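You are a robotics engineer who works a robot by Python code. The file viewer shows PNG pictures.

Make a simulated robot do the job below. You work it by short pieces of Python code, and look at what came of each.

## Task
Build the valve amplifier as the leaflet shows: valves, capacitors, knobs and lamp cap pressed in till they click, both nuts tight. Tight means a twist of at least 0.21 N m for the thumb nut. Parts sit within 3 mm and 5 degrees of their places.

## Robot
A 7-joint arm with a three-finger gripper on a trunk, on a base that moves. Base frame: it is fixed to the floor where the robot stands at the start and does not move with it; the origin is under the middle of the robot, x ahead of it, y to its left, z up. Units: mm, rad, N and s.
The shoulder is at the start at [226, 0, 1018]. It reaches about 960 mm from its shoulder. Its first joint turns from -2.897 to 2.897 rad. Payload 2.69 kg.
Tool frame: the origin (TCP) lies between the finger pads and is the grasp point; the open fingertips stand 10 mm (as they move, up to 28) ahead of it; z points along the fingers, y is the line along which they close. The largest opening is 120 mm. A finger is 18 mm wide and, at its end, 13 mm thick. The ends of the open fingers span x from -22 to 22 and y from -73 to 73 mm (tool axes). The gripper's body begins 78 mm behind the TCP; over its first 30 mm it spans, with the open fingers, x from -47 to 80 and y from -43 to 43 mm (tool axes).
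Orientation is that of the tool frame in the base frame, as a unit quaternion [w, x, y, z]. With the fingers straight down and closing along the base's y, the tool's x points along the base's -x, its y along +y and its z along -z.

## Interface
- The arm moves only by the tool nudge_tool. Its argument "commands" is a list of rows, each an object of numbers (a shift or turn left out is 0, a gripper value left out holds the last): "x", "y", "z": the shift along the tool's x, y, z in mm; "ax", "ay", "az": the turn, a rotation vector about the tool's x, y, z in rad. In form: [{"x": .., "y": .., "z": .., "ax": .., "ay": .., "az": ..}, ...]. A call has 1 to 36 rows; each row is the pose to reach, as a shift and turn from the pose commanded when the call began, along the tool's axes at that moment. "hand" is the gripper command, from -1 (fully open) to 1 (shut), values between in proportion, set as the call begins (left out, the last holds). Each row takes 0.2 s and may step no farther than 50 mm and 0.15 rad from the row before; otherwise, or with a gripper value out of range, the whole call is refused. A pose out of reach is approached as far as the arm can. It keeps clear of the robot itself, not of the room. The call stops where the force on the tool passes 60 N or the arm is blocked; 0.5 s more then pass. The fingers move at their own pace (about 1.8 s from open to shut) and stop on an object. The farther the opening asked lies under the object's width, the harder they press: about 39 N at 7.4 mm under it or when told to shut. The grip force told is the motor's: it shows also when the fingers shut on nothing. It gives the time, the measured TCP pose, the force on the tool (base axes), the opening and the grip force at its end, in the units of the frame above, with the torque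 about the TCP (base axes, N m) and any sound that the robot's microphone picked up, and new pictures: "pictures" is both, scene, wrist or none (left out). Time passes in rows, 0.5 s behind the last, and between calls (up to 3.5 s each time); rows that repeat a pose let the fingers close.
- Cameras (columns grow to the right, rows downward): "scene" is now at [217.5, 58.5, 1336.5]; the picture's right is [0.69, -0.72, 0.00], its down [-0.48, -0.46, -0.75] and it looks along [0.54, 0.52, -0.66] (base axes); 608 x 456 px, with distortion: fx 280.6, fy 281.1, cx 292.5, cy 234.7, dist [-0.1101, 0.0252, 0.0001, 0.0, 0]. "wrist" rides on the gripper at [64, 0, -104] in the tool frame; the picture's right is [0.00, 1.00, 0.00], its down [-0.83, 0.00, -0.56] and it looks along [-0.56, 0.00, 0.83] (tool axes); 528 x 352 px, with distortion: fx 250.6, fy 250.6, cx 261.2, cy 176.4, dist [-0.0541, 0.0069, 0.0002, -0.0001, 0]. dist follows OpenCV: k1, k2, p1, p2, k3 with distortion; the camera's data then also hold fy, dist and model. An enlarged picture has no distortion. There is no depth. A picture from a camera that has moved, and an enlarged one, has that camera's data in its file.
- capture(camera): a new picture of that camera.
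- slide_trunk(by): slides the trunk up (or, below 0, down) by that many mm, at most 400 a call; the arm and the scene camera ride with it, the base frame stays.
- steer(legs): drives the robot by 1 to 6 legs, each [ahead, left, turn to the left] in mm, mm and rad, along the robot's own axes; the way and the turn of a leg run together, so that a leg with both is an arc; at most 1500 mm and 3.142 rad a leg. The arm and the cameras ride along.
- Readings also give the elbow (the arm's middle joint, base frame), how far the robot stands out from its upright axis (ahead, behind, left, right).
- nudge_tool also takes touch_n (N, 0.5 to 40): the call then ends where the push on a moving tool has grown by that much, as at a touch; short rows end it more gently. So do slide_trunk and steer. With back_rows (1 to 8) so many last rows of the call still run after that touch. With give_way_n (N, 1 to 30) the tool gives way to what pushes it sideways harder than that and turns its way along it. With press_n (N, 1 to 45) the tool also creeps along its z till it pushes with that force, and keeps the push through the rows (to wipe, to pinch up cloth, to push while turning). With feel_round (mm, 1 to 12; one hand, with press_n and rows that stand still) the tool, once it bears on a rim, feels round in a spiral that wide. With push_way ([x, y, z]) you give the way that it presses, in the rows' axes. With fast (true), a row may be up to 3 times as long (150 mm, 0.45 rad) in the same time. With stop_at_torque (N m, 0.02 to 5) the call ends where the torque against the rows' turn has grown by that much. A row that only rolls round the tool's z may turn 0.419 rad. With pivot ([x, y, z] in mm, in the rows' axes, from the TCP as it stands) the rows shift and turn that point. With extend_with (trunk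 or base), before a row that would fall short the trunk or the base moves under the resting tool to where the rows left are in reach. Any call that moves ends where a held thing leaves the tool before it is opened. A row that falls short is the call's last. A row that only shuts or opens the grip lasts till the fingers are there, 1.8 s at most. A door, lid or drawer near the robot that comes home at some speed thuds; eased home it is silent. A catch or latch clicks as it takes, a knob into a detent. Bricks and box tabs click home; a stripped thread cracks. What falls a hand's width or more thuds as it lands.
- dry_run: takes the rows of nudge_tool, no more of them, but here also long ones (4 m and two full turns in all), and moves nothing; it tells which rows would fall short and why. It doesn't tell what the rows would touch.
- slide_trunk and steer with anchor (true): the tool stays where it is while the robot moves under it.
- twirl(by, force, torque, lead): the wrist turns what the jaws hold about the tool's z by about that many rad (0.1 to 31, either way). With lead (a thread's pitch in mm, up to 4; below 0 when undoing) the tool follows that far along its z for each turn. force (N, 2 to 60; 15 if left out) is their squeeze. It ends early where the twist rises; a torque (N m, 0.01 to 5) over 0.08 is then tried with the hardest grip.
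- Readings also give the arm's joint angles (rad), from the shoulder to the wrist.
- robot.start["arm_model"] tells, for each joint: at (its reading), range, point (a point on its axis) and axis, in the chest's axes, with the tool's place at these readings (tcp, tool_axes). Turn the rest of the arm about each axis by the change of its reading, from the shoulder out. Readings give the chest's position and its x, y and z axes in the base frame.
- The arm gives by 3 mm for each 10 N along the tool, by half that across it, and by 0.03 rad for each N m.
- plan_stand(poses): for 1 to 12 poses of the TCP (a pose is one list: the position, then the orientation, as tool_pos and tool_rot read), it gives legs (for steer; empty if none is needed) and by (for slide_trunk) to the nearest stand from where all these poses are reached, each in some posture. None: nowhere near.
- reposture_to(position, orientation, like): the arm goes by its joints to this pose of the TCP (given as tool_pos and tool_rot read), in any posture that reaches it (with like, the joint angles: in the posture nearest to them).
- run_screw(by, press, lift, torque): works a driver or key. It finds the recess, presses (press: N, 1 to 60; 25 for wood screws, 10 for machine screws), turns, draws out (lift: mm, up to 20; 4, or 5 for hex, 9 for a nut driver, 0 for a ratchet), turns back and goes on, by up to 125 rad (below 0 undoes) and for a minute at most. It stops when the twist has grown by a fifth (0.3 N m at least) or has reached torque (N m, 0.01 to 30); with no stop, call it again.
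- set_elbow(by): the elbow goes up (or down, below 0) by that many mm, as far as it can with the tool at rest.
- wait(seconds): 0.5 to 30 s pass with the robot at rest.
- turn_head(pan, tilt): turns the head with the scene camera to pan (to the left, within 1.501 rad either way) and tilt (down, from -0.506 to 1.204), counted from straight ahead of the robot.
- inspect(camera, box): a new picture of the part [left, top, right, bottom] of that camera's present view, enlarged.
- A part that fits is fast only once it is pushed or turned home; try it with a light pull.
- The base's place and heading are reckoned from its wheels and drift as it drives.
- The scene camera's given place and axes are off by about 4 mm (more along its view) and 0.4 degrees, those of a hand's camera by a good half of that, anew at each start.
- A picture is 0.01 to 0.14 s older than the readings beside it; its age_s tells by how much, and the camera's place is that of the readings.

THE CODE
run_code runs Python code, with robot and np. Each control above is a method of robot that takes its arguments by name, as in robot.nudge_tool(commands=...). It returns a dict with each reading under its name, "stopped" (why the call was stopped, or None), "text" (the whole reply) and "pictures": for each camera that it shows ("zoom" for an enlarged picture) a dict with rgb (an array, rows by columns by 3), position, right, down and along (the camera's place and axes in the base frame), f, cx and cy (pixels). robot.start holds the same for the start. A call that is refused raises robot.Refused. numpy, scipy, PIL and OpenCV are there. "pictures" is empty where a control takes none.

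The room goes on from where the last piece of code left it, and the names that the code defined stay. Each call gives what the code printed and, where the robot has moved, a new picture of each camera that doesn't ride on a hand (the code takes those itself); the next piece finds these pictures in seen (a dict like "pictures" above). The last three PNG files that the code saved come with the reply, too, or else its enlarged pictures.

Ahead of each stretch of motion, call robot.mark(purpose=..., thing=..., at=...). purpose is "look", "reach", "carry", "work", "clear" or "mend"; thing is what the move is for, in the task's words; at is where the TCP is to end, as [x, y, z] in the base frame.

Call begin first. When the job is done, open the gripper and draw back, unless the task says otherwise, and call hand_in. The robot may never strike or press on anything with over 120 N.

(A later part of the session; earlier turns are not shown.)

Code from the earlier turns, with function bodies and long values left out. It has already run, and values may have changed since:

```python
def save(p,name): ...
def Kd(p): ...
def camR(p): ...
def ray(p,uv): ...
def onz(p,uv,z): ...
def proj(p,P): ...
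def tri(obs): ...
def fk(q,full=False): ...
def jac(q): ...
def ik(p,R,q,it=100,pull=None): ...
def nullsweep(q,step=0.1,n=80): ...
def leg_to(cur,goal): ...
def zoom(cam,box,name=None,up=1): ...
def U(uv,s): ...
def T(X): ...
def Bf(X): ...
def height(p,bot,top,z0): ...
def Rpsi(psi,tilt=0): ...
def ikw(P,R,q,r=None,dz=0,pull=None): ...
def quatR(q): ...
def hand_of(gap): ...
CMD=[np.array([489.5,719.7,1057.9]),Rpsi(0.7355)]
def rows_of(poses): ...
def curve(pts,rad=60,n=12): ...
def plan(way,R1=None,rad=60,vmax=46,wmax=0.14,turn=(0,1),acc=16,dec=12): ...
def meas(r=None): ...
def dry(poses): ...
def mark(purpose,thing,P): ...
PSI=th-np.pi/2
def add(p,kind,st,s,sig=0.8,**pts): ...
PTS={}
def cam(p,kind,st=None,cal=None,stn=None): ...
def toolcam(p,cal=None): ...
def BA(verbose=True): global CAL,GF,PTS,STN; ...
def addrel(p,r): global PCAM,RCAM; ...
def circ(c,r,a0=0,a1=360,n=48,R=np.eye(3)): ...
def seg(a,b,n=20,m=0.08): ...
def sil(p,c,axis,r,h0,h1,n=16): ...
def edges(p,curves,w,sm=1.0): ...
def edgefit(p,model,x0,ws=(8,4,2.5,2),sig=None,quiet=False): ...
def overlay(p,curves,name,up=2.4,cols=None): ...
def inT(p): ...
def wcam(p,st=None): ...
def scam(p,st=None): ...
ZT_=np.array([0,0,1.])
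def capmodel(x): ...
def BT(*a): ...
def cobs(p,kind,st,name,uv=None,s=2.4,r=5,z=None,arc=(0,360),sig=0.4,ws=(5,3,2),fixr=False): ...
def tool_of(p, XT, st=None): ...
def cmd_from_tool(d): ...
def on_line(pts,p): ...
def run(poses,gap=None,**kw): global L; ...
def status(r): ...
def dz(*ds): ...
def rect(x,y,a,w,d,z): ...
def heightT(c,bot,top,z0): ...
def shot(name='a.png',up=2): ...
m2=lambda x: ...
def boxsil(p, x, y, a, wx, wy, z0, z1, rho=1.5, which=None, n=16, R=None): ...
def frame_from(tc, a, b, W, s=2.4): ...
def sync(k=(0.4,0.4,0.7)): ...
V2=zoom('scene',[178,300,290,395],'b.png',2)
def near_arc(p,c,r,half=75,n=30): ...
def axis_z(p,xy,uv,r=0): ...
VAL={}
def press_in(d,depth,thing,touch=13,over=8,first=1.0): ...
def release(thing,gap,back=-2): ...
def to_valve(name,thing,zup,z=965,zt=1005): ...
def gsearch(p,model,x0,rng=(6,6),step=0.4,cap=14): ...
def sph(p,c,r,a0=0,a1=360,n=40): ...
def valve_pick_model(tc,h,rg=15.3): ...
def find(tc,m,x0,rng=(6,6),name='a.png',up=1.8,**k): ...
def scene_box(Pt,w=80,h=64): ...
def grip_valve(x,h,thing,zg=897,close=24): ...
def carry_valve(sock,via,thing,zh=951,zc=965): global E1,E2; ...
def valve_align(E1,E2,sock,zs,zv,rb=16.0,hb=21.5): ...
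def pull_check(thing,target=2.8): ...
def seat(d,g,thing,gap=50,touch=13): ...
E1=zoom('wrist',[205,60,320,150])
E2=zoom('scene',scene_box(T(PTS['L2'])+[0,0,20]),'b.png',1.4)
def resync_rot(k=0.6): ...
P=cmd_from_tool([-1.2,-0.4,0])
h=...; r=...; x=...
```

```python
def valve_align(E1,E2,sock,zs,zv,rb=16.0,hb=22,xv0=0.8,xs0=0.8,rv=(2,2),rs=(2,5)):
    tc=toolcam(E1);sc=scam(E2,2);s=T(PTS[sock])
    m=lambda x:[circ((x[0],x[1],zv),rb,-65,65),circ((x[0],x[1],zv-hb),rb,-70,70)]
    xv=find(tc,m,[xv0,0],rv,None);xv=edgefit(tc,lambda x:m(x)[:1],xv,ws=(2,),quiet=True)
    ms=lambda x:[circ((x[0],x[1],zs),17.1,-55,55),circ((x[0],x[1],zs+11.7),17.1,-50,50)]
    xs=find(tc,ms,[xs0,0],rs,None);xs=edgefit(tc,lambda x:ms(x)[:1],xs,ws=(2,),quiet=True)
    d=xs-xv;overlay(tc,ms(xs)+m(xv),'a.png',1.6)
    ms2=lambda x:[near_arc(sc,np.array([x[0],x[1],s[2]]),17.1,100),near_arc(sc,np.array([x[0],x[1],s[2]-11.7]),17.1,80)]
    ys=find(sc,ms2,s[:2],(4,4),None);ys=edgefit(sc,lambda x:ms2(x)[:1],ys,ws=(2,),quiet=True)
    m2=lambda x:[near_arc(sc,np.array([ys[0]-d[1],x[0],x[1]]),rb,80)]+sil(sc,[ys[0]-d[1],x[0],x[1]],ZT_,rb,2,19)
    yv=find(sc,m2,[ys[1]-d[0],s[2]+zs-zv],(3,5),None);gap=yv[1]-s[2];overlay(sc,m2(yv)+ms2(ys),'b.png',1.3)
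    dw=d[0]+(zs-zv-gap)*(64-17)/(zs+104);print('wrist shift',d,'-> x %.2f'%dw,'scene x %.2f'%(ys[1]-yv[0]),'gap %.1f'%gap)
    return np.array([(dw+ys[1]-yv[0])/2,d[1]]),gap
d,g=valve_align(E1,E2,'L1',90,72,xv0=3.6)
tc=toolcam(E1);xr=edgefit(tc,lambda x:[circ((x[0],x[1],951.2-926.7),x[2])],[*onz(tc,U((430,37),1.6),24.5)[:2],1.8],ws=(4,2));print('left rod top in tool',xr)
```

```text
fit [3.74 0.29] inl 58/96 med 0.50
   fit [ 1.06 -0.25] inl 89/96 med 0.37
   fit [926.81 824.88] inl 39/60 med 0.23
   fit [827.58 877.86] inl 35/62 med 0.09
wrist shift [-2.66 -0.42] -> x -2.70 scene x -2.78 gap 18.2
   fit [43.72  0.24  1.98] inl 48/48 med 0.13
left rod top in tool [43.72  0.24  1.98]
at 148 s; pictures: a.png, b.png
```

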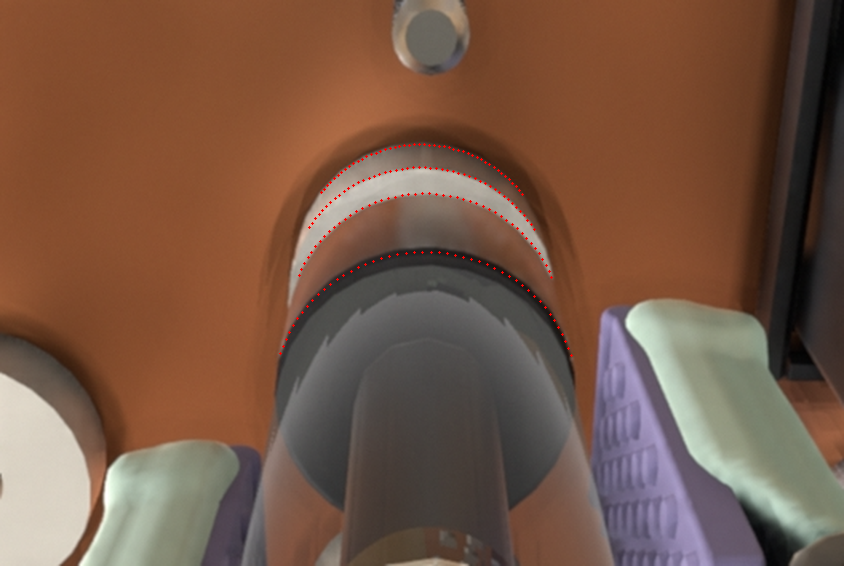

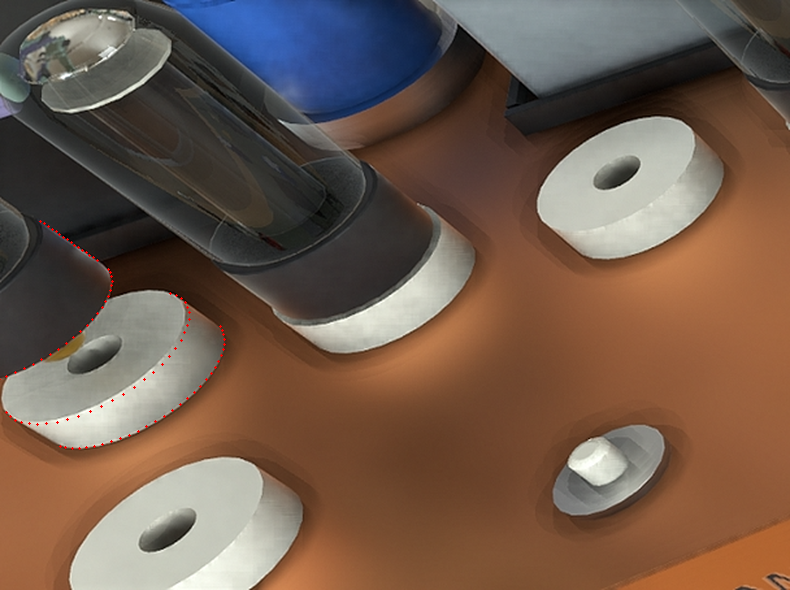

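```python
def seat(d,g,thing,gap=50,touch=13,first=1.0):
    r=press_in(d,g,thing,touch=touch,first=first)
    if not('snap' in r['text'] or 'click' in r['text']):
        r=run(dz(0,0,0),press_n=touch+1,feel_round=2);resync_rot()
    assert 'snap' in r['text'] or 'click' in r['text'],'no snap'
    ok,f=pull_check(thing);assert ok
    r=release(thing,gap);assert 'pop' not in r['text'],'pop'
seat(d,g,'black valve',gap=60)
c=T(CMD[0]);dry([(BT(c[0],c[1],1020),CMD[1]),(BT(*VAL['rect'],1000),CMD[1]),(BT(*VAL['rect'],970),CMD[1]),(BT(*VAL['rect'],930),CMD[1]),(BT(*VAL['rect'],903),CMD[1])])
```

```text
t 150.8 T [929.4 822.2 934.5] meas-cmd [ 0.8 -0.8  0. ] rot [-1. -3.  2.] F [-3.7 -0.9  2.1] M [-0.    0.04 -0.02] gap 30.8 grip 29.2 trunk 11.0 q [-0.82  1.76  1.44  1.23 -1.71 -1.75  1.49]
  >> heard: snap
  >> stopped in row 9: the force on the tool changed by as much as was asked; the commanded pose now lies on the row's line, as far along as the tool got
t 151.4 T [929.4 822.2 934.5] meas-cmd [ 0.8 -0.8 -2.2] rot [-2. -1.  2.] F [-3.6 -0.  -1.5] M [ 0.05 -0.01  0.  ] gap 30.8 grip 29.4 trunk 11.0 q [-0.82  1.76  1.44  1.23 -1.71 -1.75  1.49]
   pull -1.5 held
t 152.4 T [930.6 820.7 936. ] meas-cmd [ 2.  -2.4 -0.7] rot [-2. -1.  2.] F [-0.8 -0.  -0.4] M [ 0.01 -0.03 -0.02] gap 59.6 grip 0.0 trunk 11.0 q [-0.82  1.77  1.44  1.22 -1.71 -1.76  1.49]
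would fall short: row 5 (row 5: joint 4 at its end (1 is at the shoulder); short by 27.0 mm and 0.0 rad; the last pose is in reach with the trunk moved by -50.0 mm; with extend_with the robot looks for a place from which the rows are in reach)
at 152 s; pictures: scene
```

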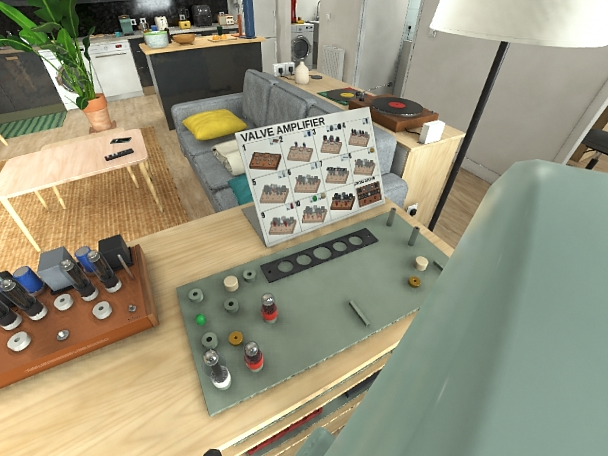

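```python
c=T(CMD[0]);P=BT(*VAL['rect'],1020);mark('reach','rectifier valve',P-[0,0,50])
r=run(plan([BT(c[0],c[1],1020),P],Rpsi(PSI+0.004),rad=40))
r=robot.slide_trunk(by=-50);L=r;CMD[0]=CMD[0]-[0,0,50];status(r);sync()
p=zoom('wrist',[180,50,350,200],'a.png',2.4);addrel(p,L);tc=toolcam(p);h=CMD[0][2]
V4=zoom('scene',[170,290,270,385],'b.png',2)
```

```text
t 155.8 T [ 635.5  459.  1018. ] meas-cmd [-1.2 -1.3 -2. ] rot [ 4. -2. -0.] F [ 0.6  0.3 -0.2] M [-0.01  0.    0.04] gap 59.6 grip 0.1 trunk 11.0 q [-0.9   1.98  0.87  2.4  -2.36 -1.68  0.22]
t 156.8 T [636.5 460.1 968.2] meas-cmd [-0.1 -0.2 -1.8] rot [-4. -5.  2.] F [ 1.4 -0.5 -0.3] M [-0.02  0.01  0.01] gap 59.6 grip 0.0 trunk 61.0 q [-0.9   1.98  0.86  2.4  -2.36 -1.68  0.22]
at 157 s; pictures: scene, a.png, b.png
```

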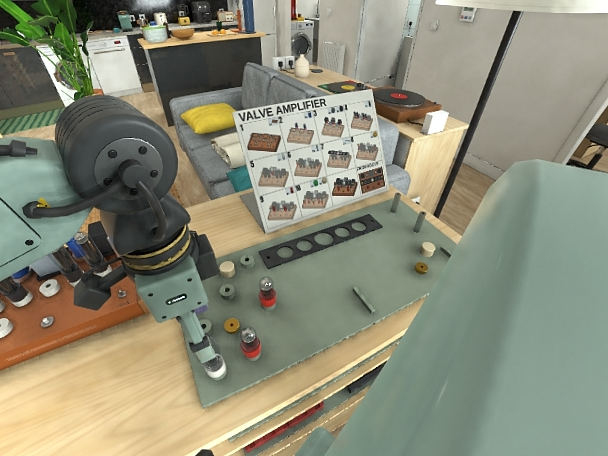

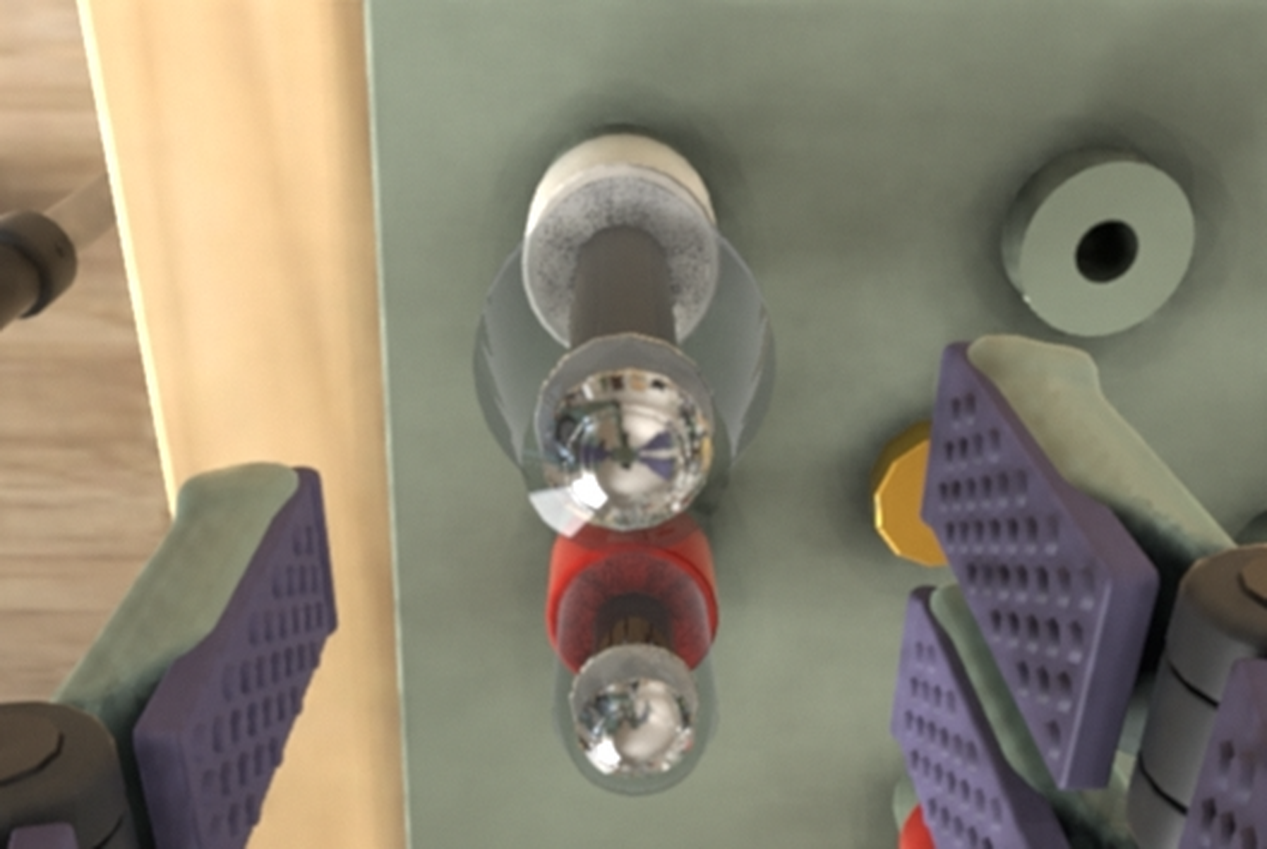

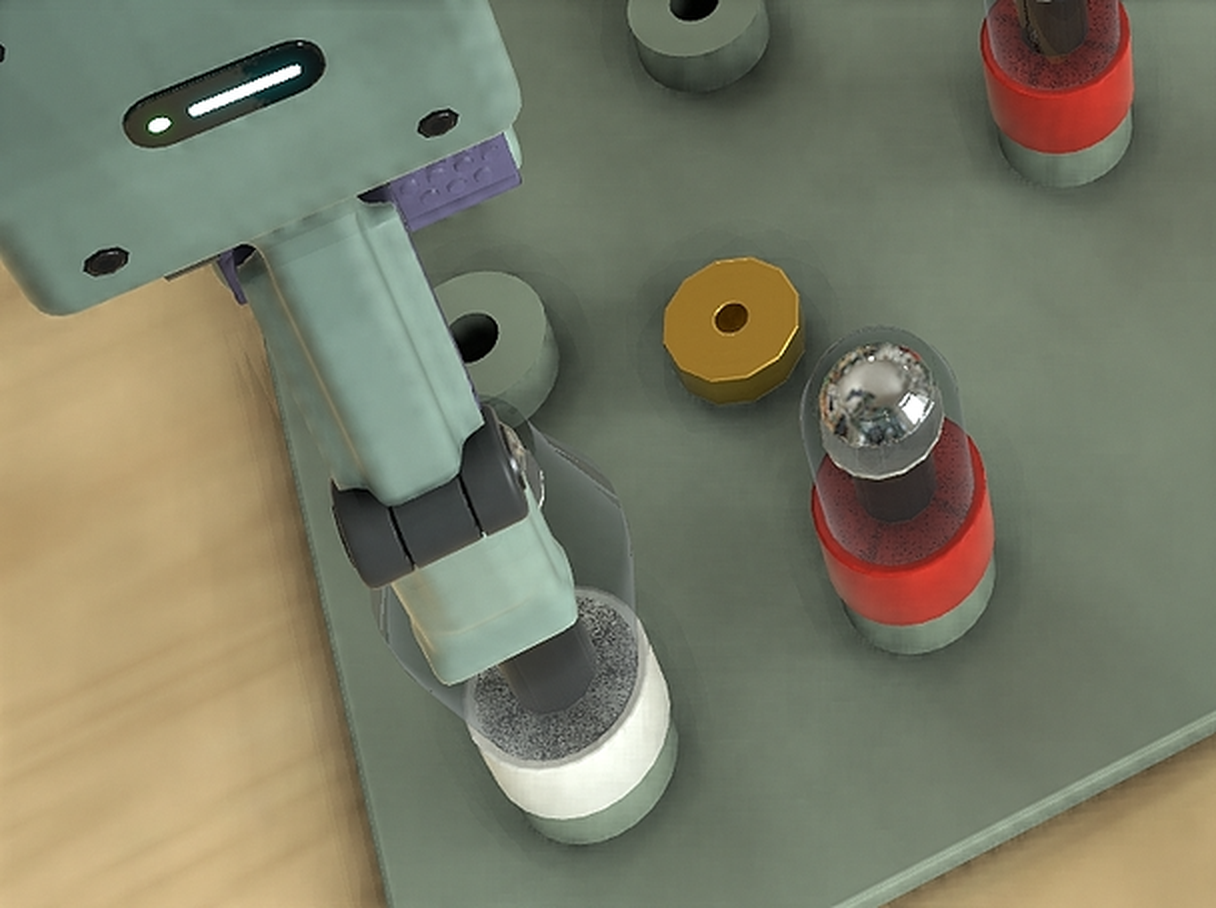

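```python
m=lambda x:[circ((x[0],x[1],h-847),16,-140,140),circ((x[0],x[1],h-825.3),16,-60,60)]
x=find(tc,m,[0.5,0],name=None)
mb=lambda y:[circ((x[0],x[1],y[0]),y[1],55,125),circ((x[0],x[1],y[0]),y[1],-125,-55)]
y=edgefit(tc,mb,[h-888,20.2],ws=(6,3,2));print('bulge z',h-y[0]);overlay(tc,m(x)+mb(y),'a.png',1.8)
v2=scam(V2,2);prof=[(847,14),(860,15.5),(870,17.5),(882,20),(888,20.2),(894,20),(905,16.5),(915,13),(922,11),(928,6)]
overlay(v2,[circ((*VAL['rect'],z),r,n=90) for z,r in [(882,20),(892,20),(918,12)]],'b.png',2,cols=[(255,0,0),(0,255,0),(0,0,255)])
```

```text
fit [1.68 0.16] inl 86/96 med 0.14
   fit [80.96 19.32] inl 59/96 med 0.68
bulge z 887.7767337685443
at 157 s; pictures: a.png, b.png
```

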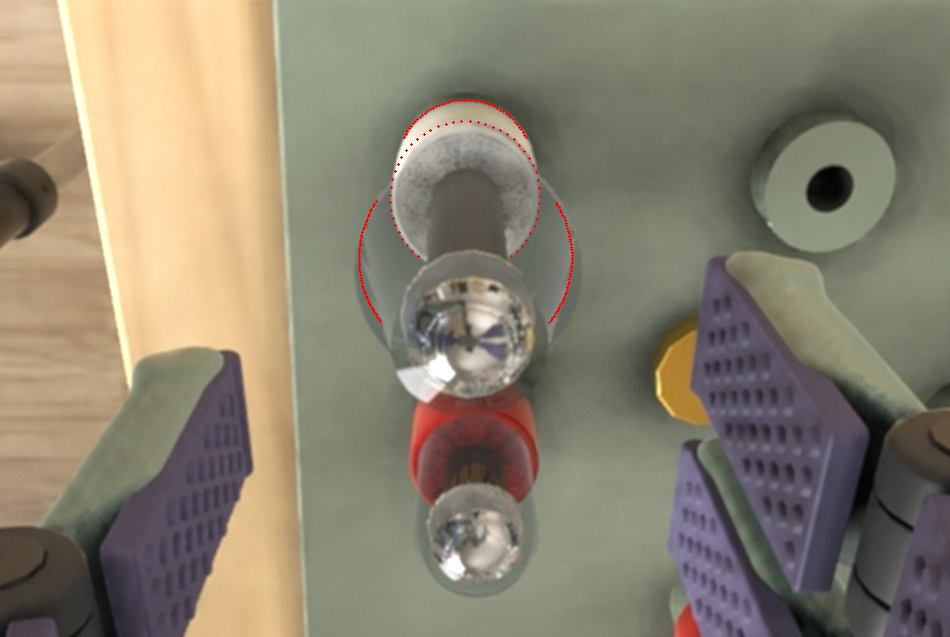

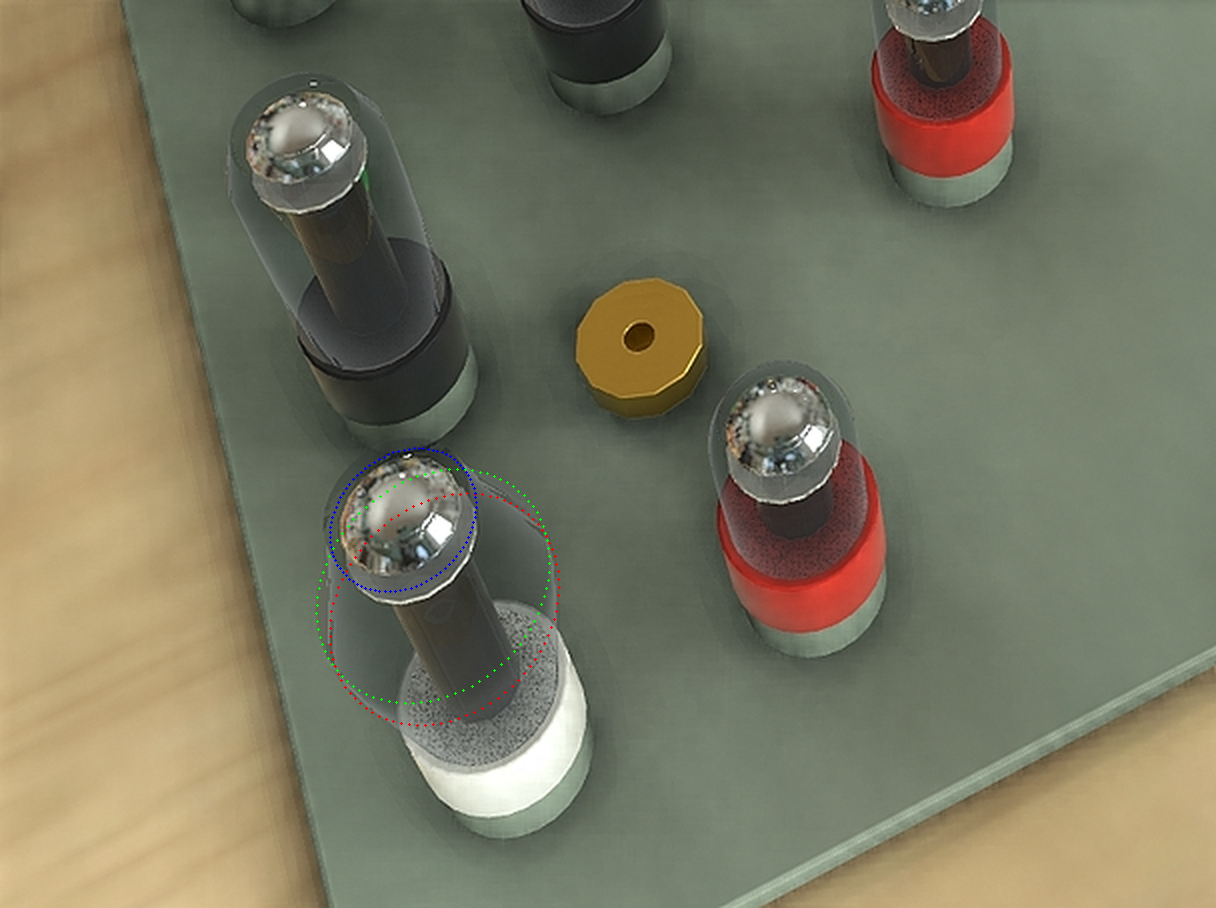

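```python
grip_valve(x,h,'rectifier valve',zg=901,close=28)
zv=meas()[0][2]-825.3;print(zv)
G=zoom('wrist',[180,50,350,200],'c.png',1.6)
carry_valve('C',[(835,716,975)],'rectifier valve',zh=956,zc=972)
d,g=valve_align(E1,E2,'C',meas()[0][2]-860.5,zv,rv=(3,3))
```

```text
t 158.2 T [637.3 460.5 900.4] meas-cmd [ 0.5 -0.7 -0.6] rot [-4. -5.  2.] F [0.6 0.4 0.1] M [ 0.01 -0.01 -0.01] gap 59.6 grip 0.1 trunk 61.0 q [-0.86  1.87  1.02  2.53 -2.19 -1.61  0.15]
t 159.6 T [637.3 460.4 900.9] meas-cmd [ 0.5 -0.8 -0.1] rot [-4. -5.  2.] F [0.  0.4 0.2] M [0.02 0.   0.  ] gap 38.9 grip 38.1 trunk 61.0 q [-0.86  1.87  1.02  2.53 -2.19 -1.61  0.15]
75.60000000000002
t 163.4 T [928.1 719.5 955.2] meas-cmd [-1.3 -1.4 -0.8] rot [-4. -5.  2.] F [ 0.3  0.1 -0.4] M [-0.04  0.01 -0.01] gap 38.9 grip 38.0 trunk 61.0 q [-0.76  1.86  1.35  1.36 -1.82 -1.83  1.25]
   fit [1.07 0.17] inl 68/96 med 0.32
   fit [1.39 0.95] inl 95/96 med 0.35
   fit [927.01 720.02] inl 41/60 med 0.26
   fit [719.59 878.82] inl 62/62 med 0.27
wrist shift [0.24 0.8 ] -> x 0.24 scene x 0.38 gap 19.1
at 163 s; pictures: scene, c.png, a.png, b.png
```

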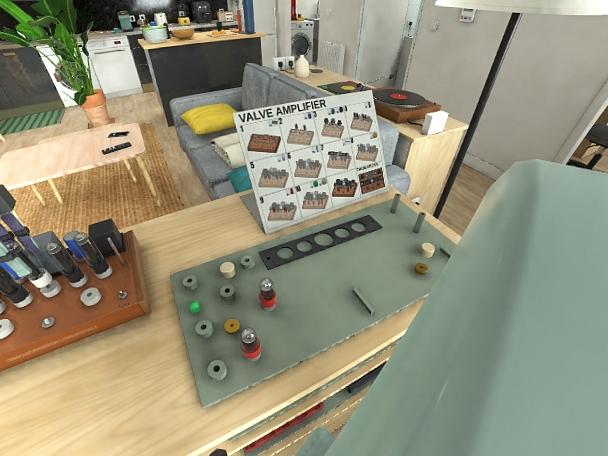

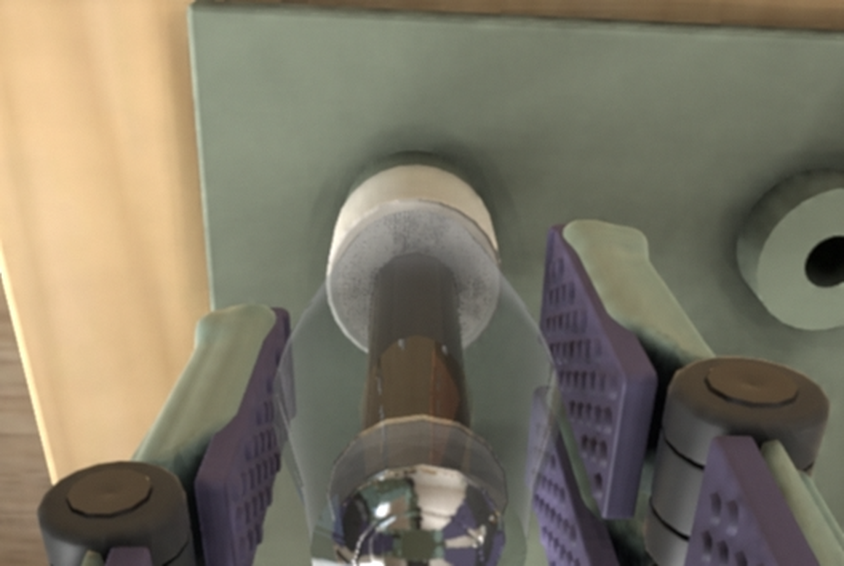

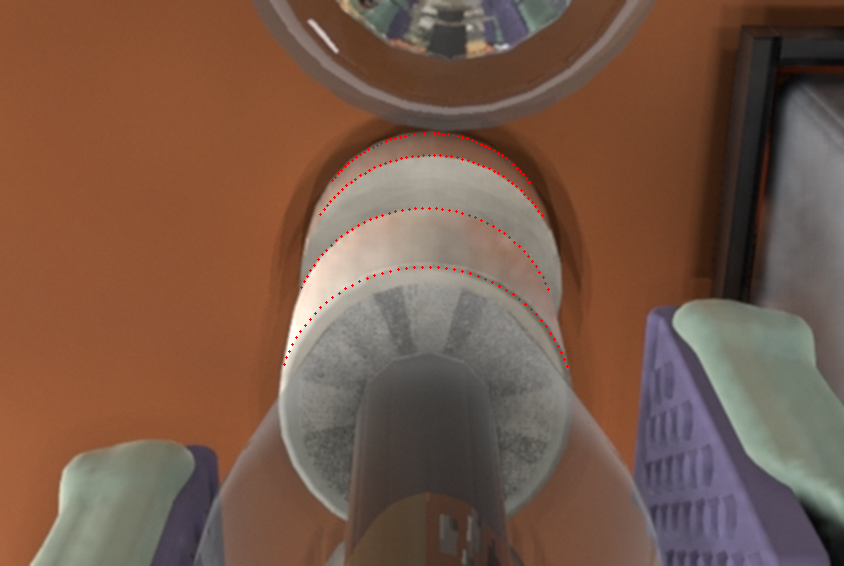

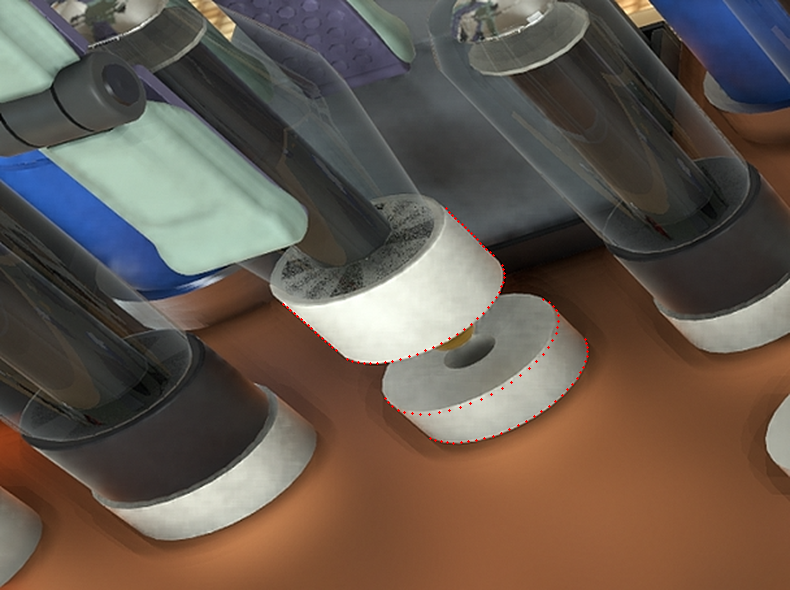

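```python
seat(d,g,'rectifier valve',gap=48)
E2=zoom('scene',[0,215,130,320],'b.png',1.6)
```

```text
t 165.9 T [927.8 721.4 937.3] meas-cmd [-2.4  0.2  0. ] rot [-2. -1.  2.] F [-3.7 -1.4  2.1] M [-0.02  0.11  0.04] gap 38.9 grip 38.0 trunk 59.0 q [-0.76  1.83  1.36  1.38 -1.8  -1.82  1.24]
  >> heard: snap
  >> stopped in row 9: the force on the tool changed by as much as was asked; the commanded pose now lies on the row's line, as far along as the tool got
t 166.5 T [927.8 721.4 937.3] meas-cmd [-2.4  0.2 -2.2] rot [-2. -1.  2.] F [-4.7 -1.4 -2.5] M [ 0.09 -0.06  0.01] gap 38.9 grip 37.7 trunk 59.0 q [-0.76  1.83  1.36  1.38 -1.8  -1.82  1.24]
   pull -2.5 held
t 167.7 T [927.7 721.4 937.4] meas-cmd [-2.5  0.2 -2.1] rot [-2. -1.  2.] F [-0.  -0.  -0.1] M [ 0.01 -0.01 -0.01] gap 48.4 grip 0.0 trunk 60.0 q [-0.76  1.83  1.36  1.39 -1.8  -1.82  1.24]
at 168 s; pictures: scene, b.png
```

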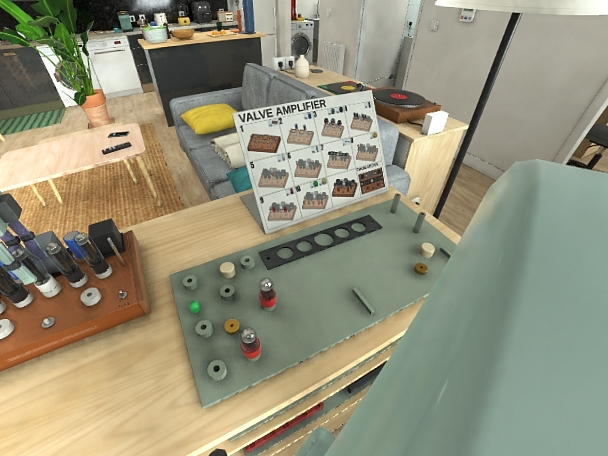

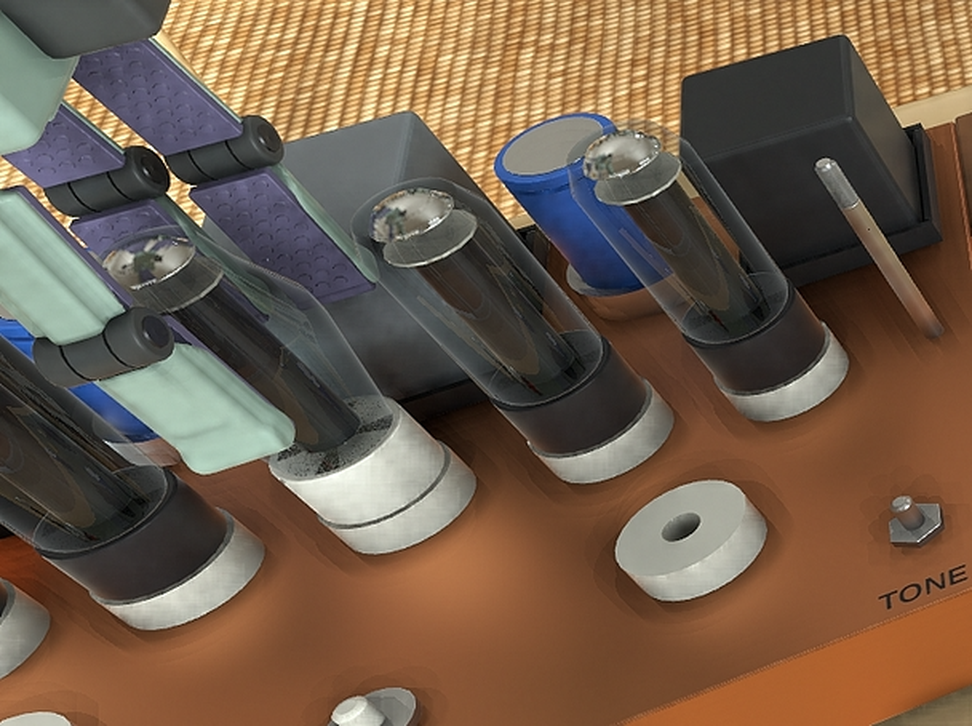

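```python
c=T(CMD[0]);s=T(PTS['sp2']);P=BT(s[0],s[1],915)
up=plan([BT(c[0],c[1],1012),BT(790,400,1000),BT(s[0],s[1]+40,940),P],Rpsi(PSI+0.004),rad=45);print(len(up));dry(up)
mark('reach','sleeve',P)
r=run(up);sync()
p=zoom('wrist',[190,60,340,190],'a.png',2.4);addrel(p,L);tc=toolcam(p);h=CMD[0][2]
m=lambda x:[circ((x[0],x[1],h-867),x[2]),circ((x[0],x[1],h-867),x[3],n=24)]
x=find(tc,m,[0,0,8,3.6])
```

```text
24
every row is in reach
t 173.0 T [ 735.1 -102.4  915.3] meas-cmd [0.3 0.2 0.3] rot [0. 0. 2.] F [0.3 0.4 0.6] M [-0.01  0.   -0.03] gap 48.4 grip 0.0 trunk 60.0 q [ 1.14  1.85  1.66  0.55 -1.8  -1.76  0.22]
   fit [ 0.96 -1.28  7.97  3.59] inl 70/72 med 0.11
at 173 s; pictures: scene, a.png
```

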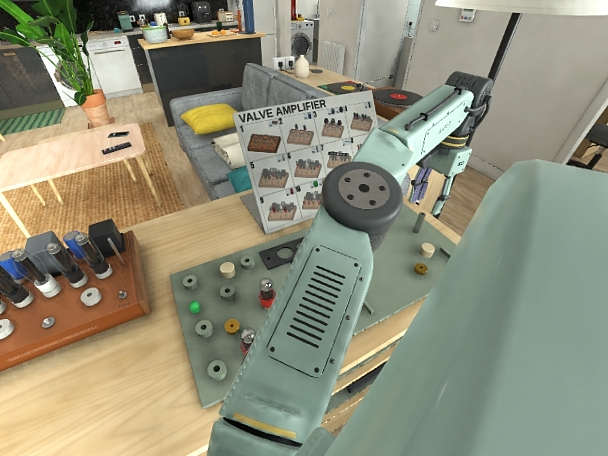

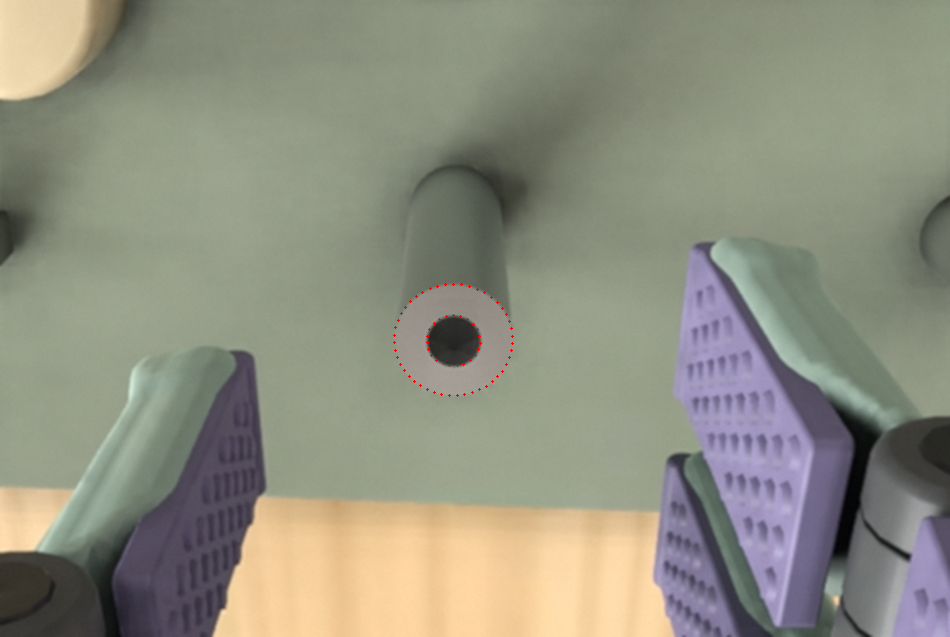

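```python
P=cmd_from_tool([x[0]-0.7,x[1],h-864]);mark('reach','sleeve',P)
run(plan([P+[0,0,30],P],rad=20,vmax=24,dec=5),gap=30)
run(dz(0,0),gap=8)
G=zoom('wrist',[200,90,325,210]);tg=toolcam(G)
xt=find(tg,lambda x:[circ(x,8),circ(x,3.6,n=24)],[0.7,0,-3],(4,2),'c.png',1.5,sig=[5,5,3])
RODL=np.array([928.2,868.6,926.7]);RODR=np.array([928.8,572.5,926.7])
c=T(CMD[0]);P=BT(RODL[0]+0.5,RODL[1]-0.7,988)
ps=plan([BT(c[0],c[1]+5,930),BT(770,250,990),BT(840,862,995),P],rad=60,dec=8);print(len(ps));dry(ps)
mark('carry','sleeve',P);run(ps)
mark('look','sleeve and left rod',P);L=robot.turn_head(pan=-0.1,tilt=0.72);SC=L['pictures']['scene']
E1=zoom('wrist',[205,50,320,150],'a.png',2.4);addrel(E1,L)
def sbox(Pt,w=80,h=60):
    u,v=proj(scam(robot.capture(camera='scene')['pictures']['scene']),np.array(Pt,float));l=min(max(0,u-w/2),608-w);return [l,v-h/2,l+w,v+h/2]
E2=zoom('scene',sbox(RODL,76,57),'b.png',2)
```

```text
t 174.5 T [ 732.  -101.9  863.1] meas-cmd [-1.6  0.3 -0.9] rot [0. 0. 2.] F [ 0.1 -0.5  0.1] M [-0.04  0.01 -0.01] gap 30.5 grip 0.0 trunk 60.0 q [ 1.07  1.8   1.69  0.72 -1.81 -1.67  0.13]
t 175.6 T [ 732.2 -101.9  863. ] meas-cmd [-1.5  0.4 -1. ] rot [0. 0. 2.] F [-0.1 -0.3  0.2] M [-0.01 -0.04  0.  ] gap 14.4 grip 24.3 trunk 60.0 q [ 1.07  1.8   1.69  0.72 -1.81 -1.67  0.13]
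   fit [ 0.14  1.05 -4.68] inl 67/72 med 0.16
28
every row is in reach
t 181.7 T [930.  867.  987.4] meas-cmd [ 1.3 -0.9 -0.6] rot [0. 0. 2.] F [-0.7  0.4 -0.3] M [ 0.02 -0.02  0.  ] gap 14.4 grip 24.3 trunk 60.0 q [-0.71  1.89  1.39  0.86 -1.71 -1.92  1.71]
at 183 s; pictures: scene, c.png, a.png, b.png
```

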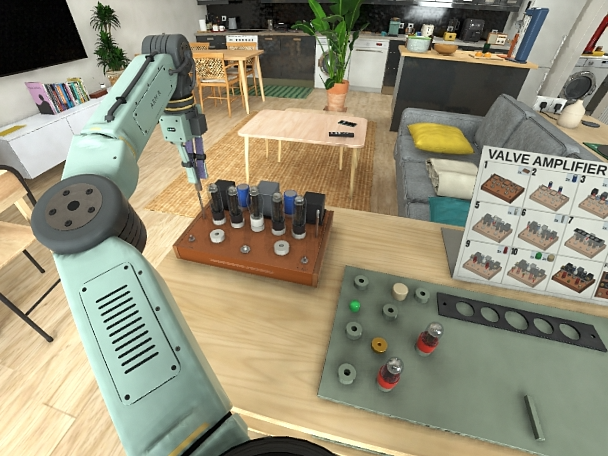

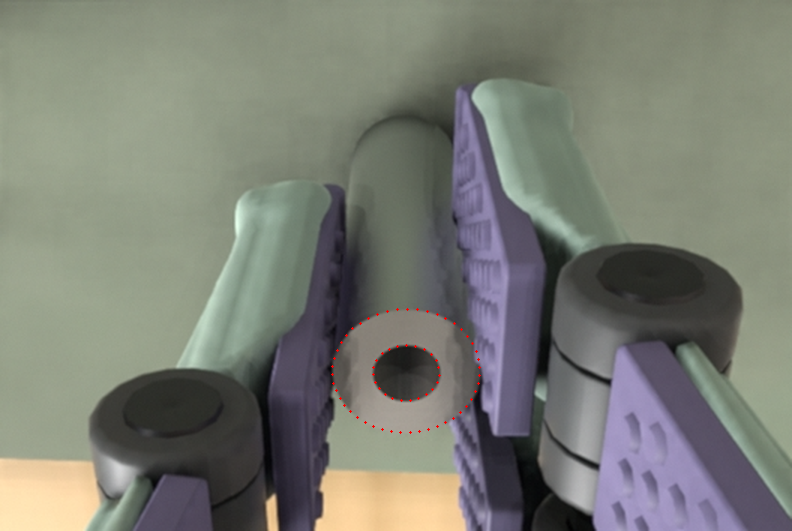

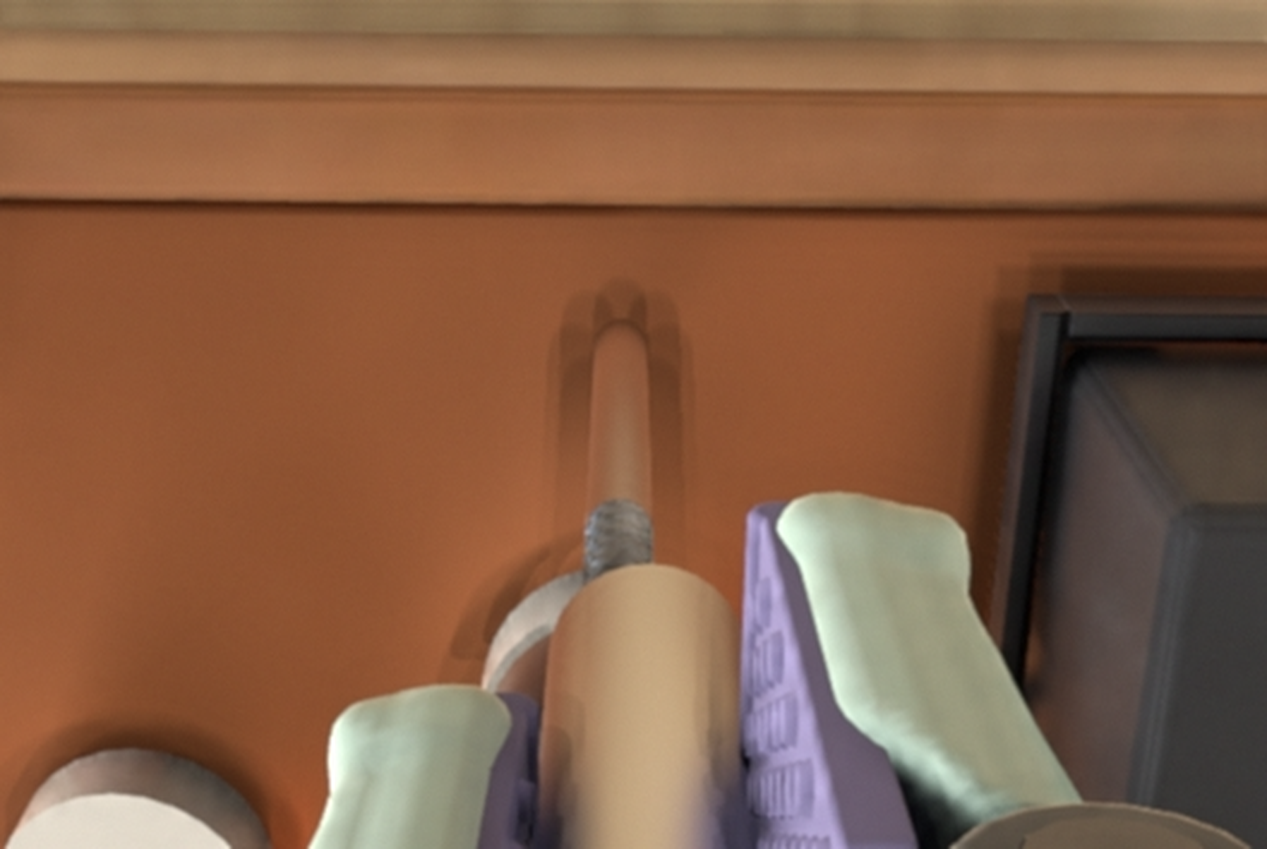

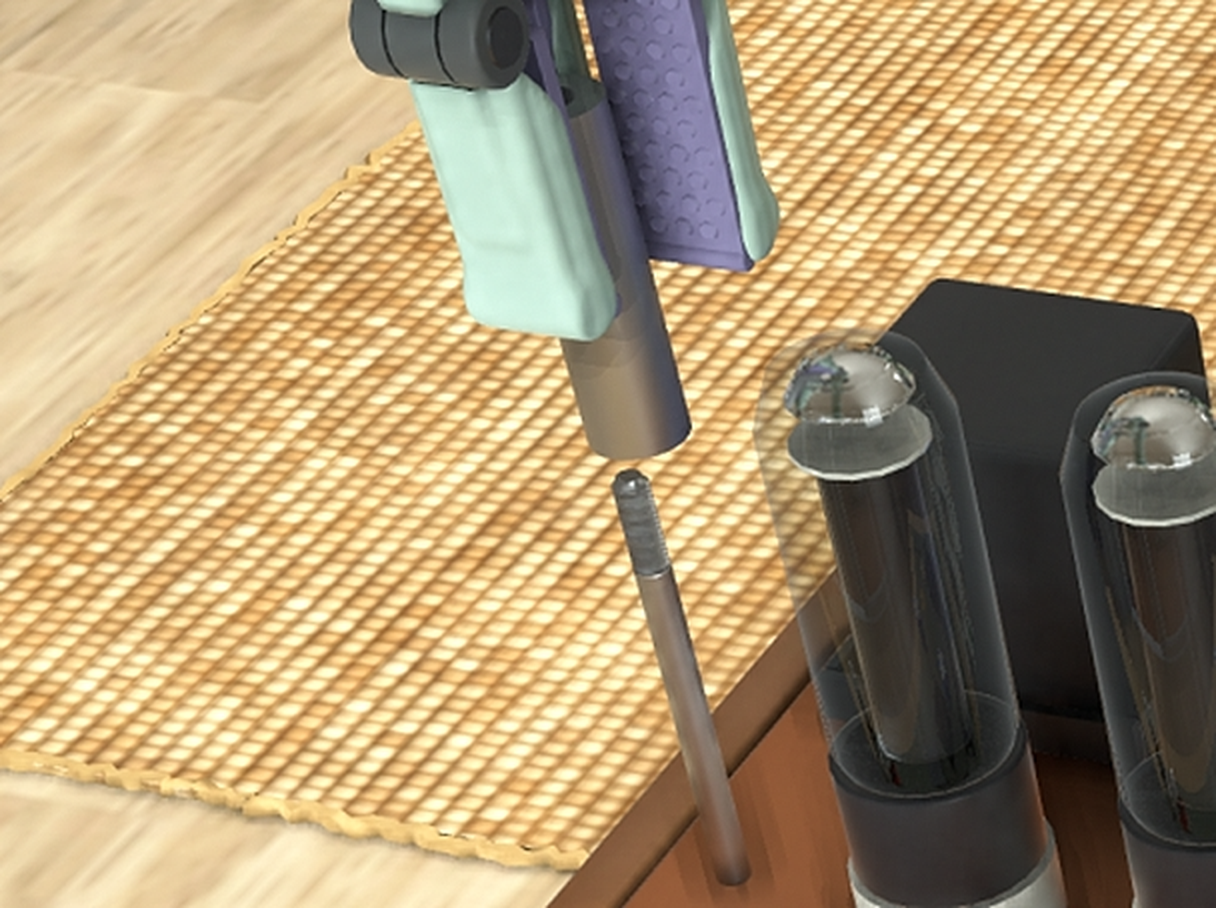

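```python
def lateral(sc,uv,P,s=2):
    # signed sideways distance (to the left) of the ray through uv from point P, in the horizontal plane
    o,v=ray(sc,U(uv,s));u=v[:2]/np.linalg.norm(v[:2]);n=np.array([-u[1],u[0]]);return (o[:2]-np.array(P[:2]))@n,n
tc=toolcam(E1);h=meas()[0][2]
ms=lambda x:[circ((x[0],x[1],51.6),8,-70,70)]
xs=find(tc,ms,[0.2,1],(2,2),None)
mr=lambda x:[circ((x[0],x[1],h-848.3),3,-70,70,16)]+sil(tc,(x[0],x[1],0),ZT_,3,h-922,h-852,24)
xr=find(tc,mr,[*onz(tc,U((620,342),2.4),h-848.3)[:2]],(1,1),None);overlay(tc,ms(xs)+mr(xr),'a.png',1.8)
print('wrist shift',xr-xs)
sc=scam(E2)
a,n=lateral(sc,(631,488),RODL);b,_=lateral(sc,(639,436),RODL);b2,_=lateral(sc,(610,335),RODL);a2,_=lateral(sc,(733,874),RODL);print(a,a2,b,b2,n)
dy=(xr-xs)[1];print('scene x shift',((a-b)-n[0]*dy)/n[1])
```

```text
fit [0.53 1.  ] inl 46/48 med 0.15
   fit [ 1.43 -1.55] inl 61/64 med 0.25
wrist shift [ 0.9  -2.55]
0.6557043178622991 0.6450156740012833 -2.5266506110467057 -2.1341910153622696 [-0.6  0.8]
scene x shift 2.072940673454024
at 183 s; pictures: a.png
```

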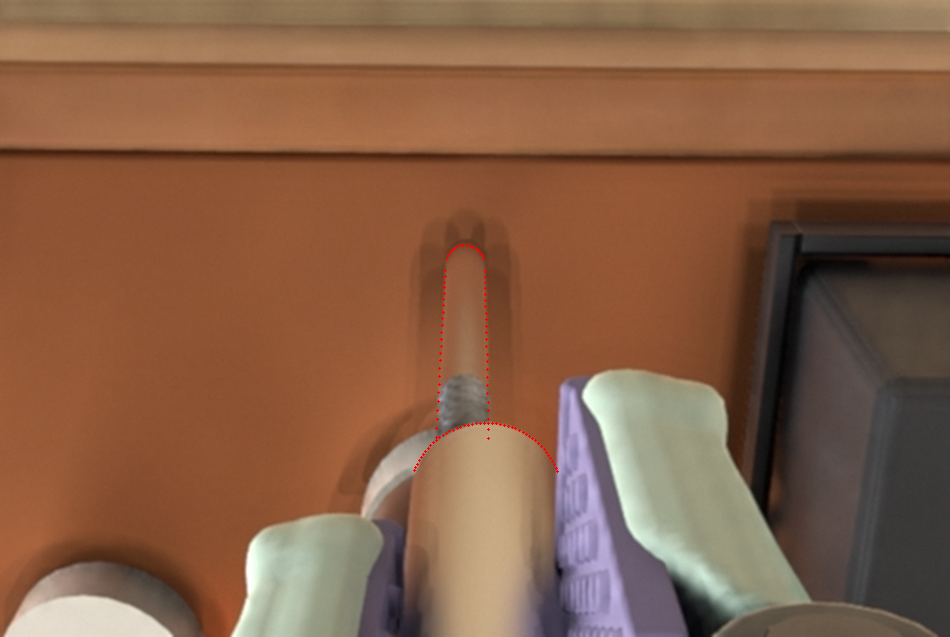

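```python
P0=cmd_from_tool([1.7,-2.4,2]);R=CMD[1]
ps=[(P0,R)]+[(P0-[0,0,d],R) for d in list(np.arange(3,15,3))+list(np.arange(17,93,5))]
mark('carry','sleeve',P0-[0,0,85])
r=run(ps,touch_n=6)
E2=zoom('scene',sbox(RODL-[0,0,30],76,57),'b.png',1.5)
```

```text
t 185.4 T [927.2 867.2 964. ] meas-cmd [ 0.9 -2.3  0. ] rot [ 1. -2. -0.] F [2.  0.8 0.5] M [ 0.05 -0.05  0.  ] gap 14.4 grip 23.6 trunk 60.0 q [-0.75  1.85  1.38  0.94 -1.69 -1.89  1.68]
  >> stopped in row 9: the force on the tool changed by as much as was asked; the commanded pose now lies on the row's line, as far along as the tool got
at 185 s; pictures: scene, b.png
```

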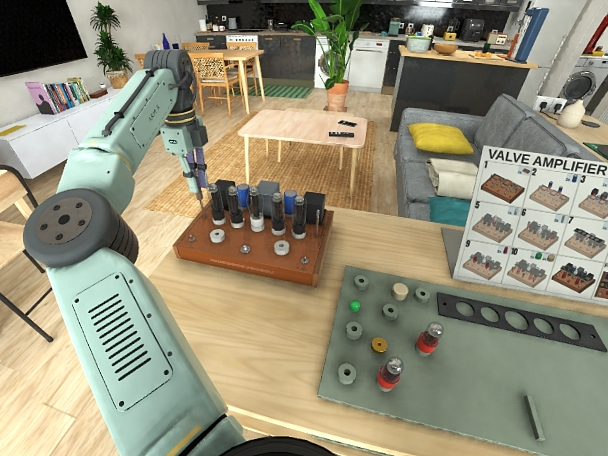

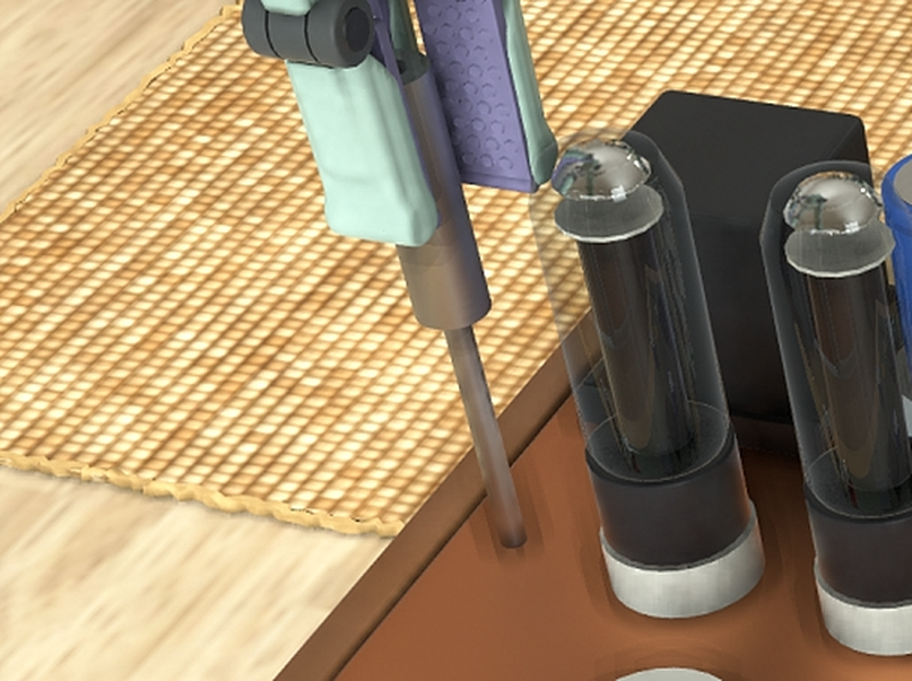

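```python
E1=zoom('wrist',[220,70,305,135]);tc=toolcam(E1);h=meas()[0][2]
xs=find(tc,ms,[0.4,1],(2,2),None)
mr=lambda x:[circ((x[0],x[1],h-848.3),3,-70,70,16)]+sil(tc,(x[0],x[1],0),ZT_,3,h-895,h-852,24)
xr=find(tc,mr,[0.5,1],(3,3),None);overlay(tc,ms(xs)+mr(xr),'a.png',1.8);print(xr-xs)
E2=zoom('scene',sbox(RODL-[0,0,20],60,45),'b.png',2)
```

```text
fit [0.71 1.08] inl 46/48 med 0.13
   fit [0.23 1.59] inl 63/64 med 0.25
[-0.48  0.51]
at 185 s; pictures: a.png, b.png
```

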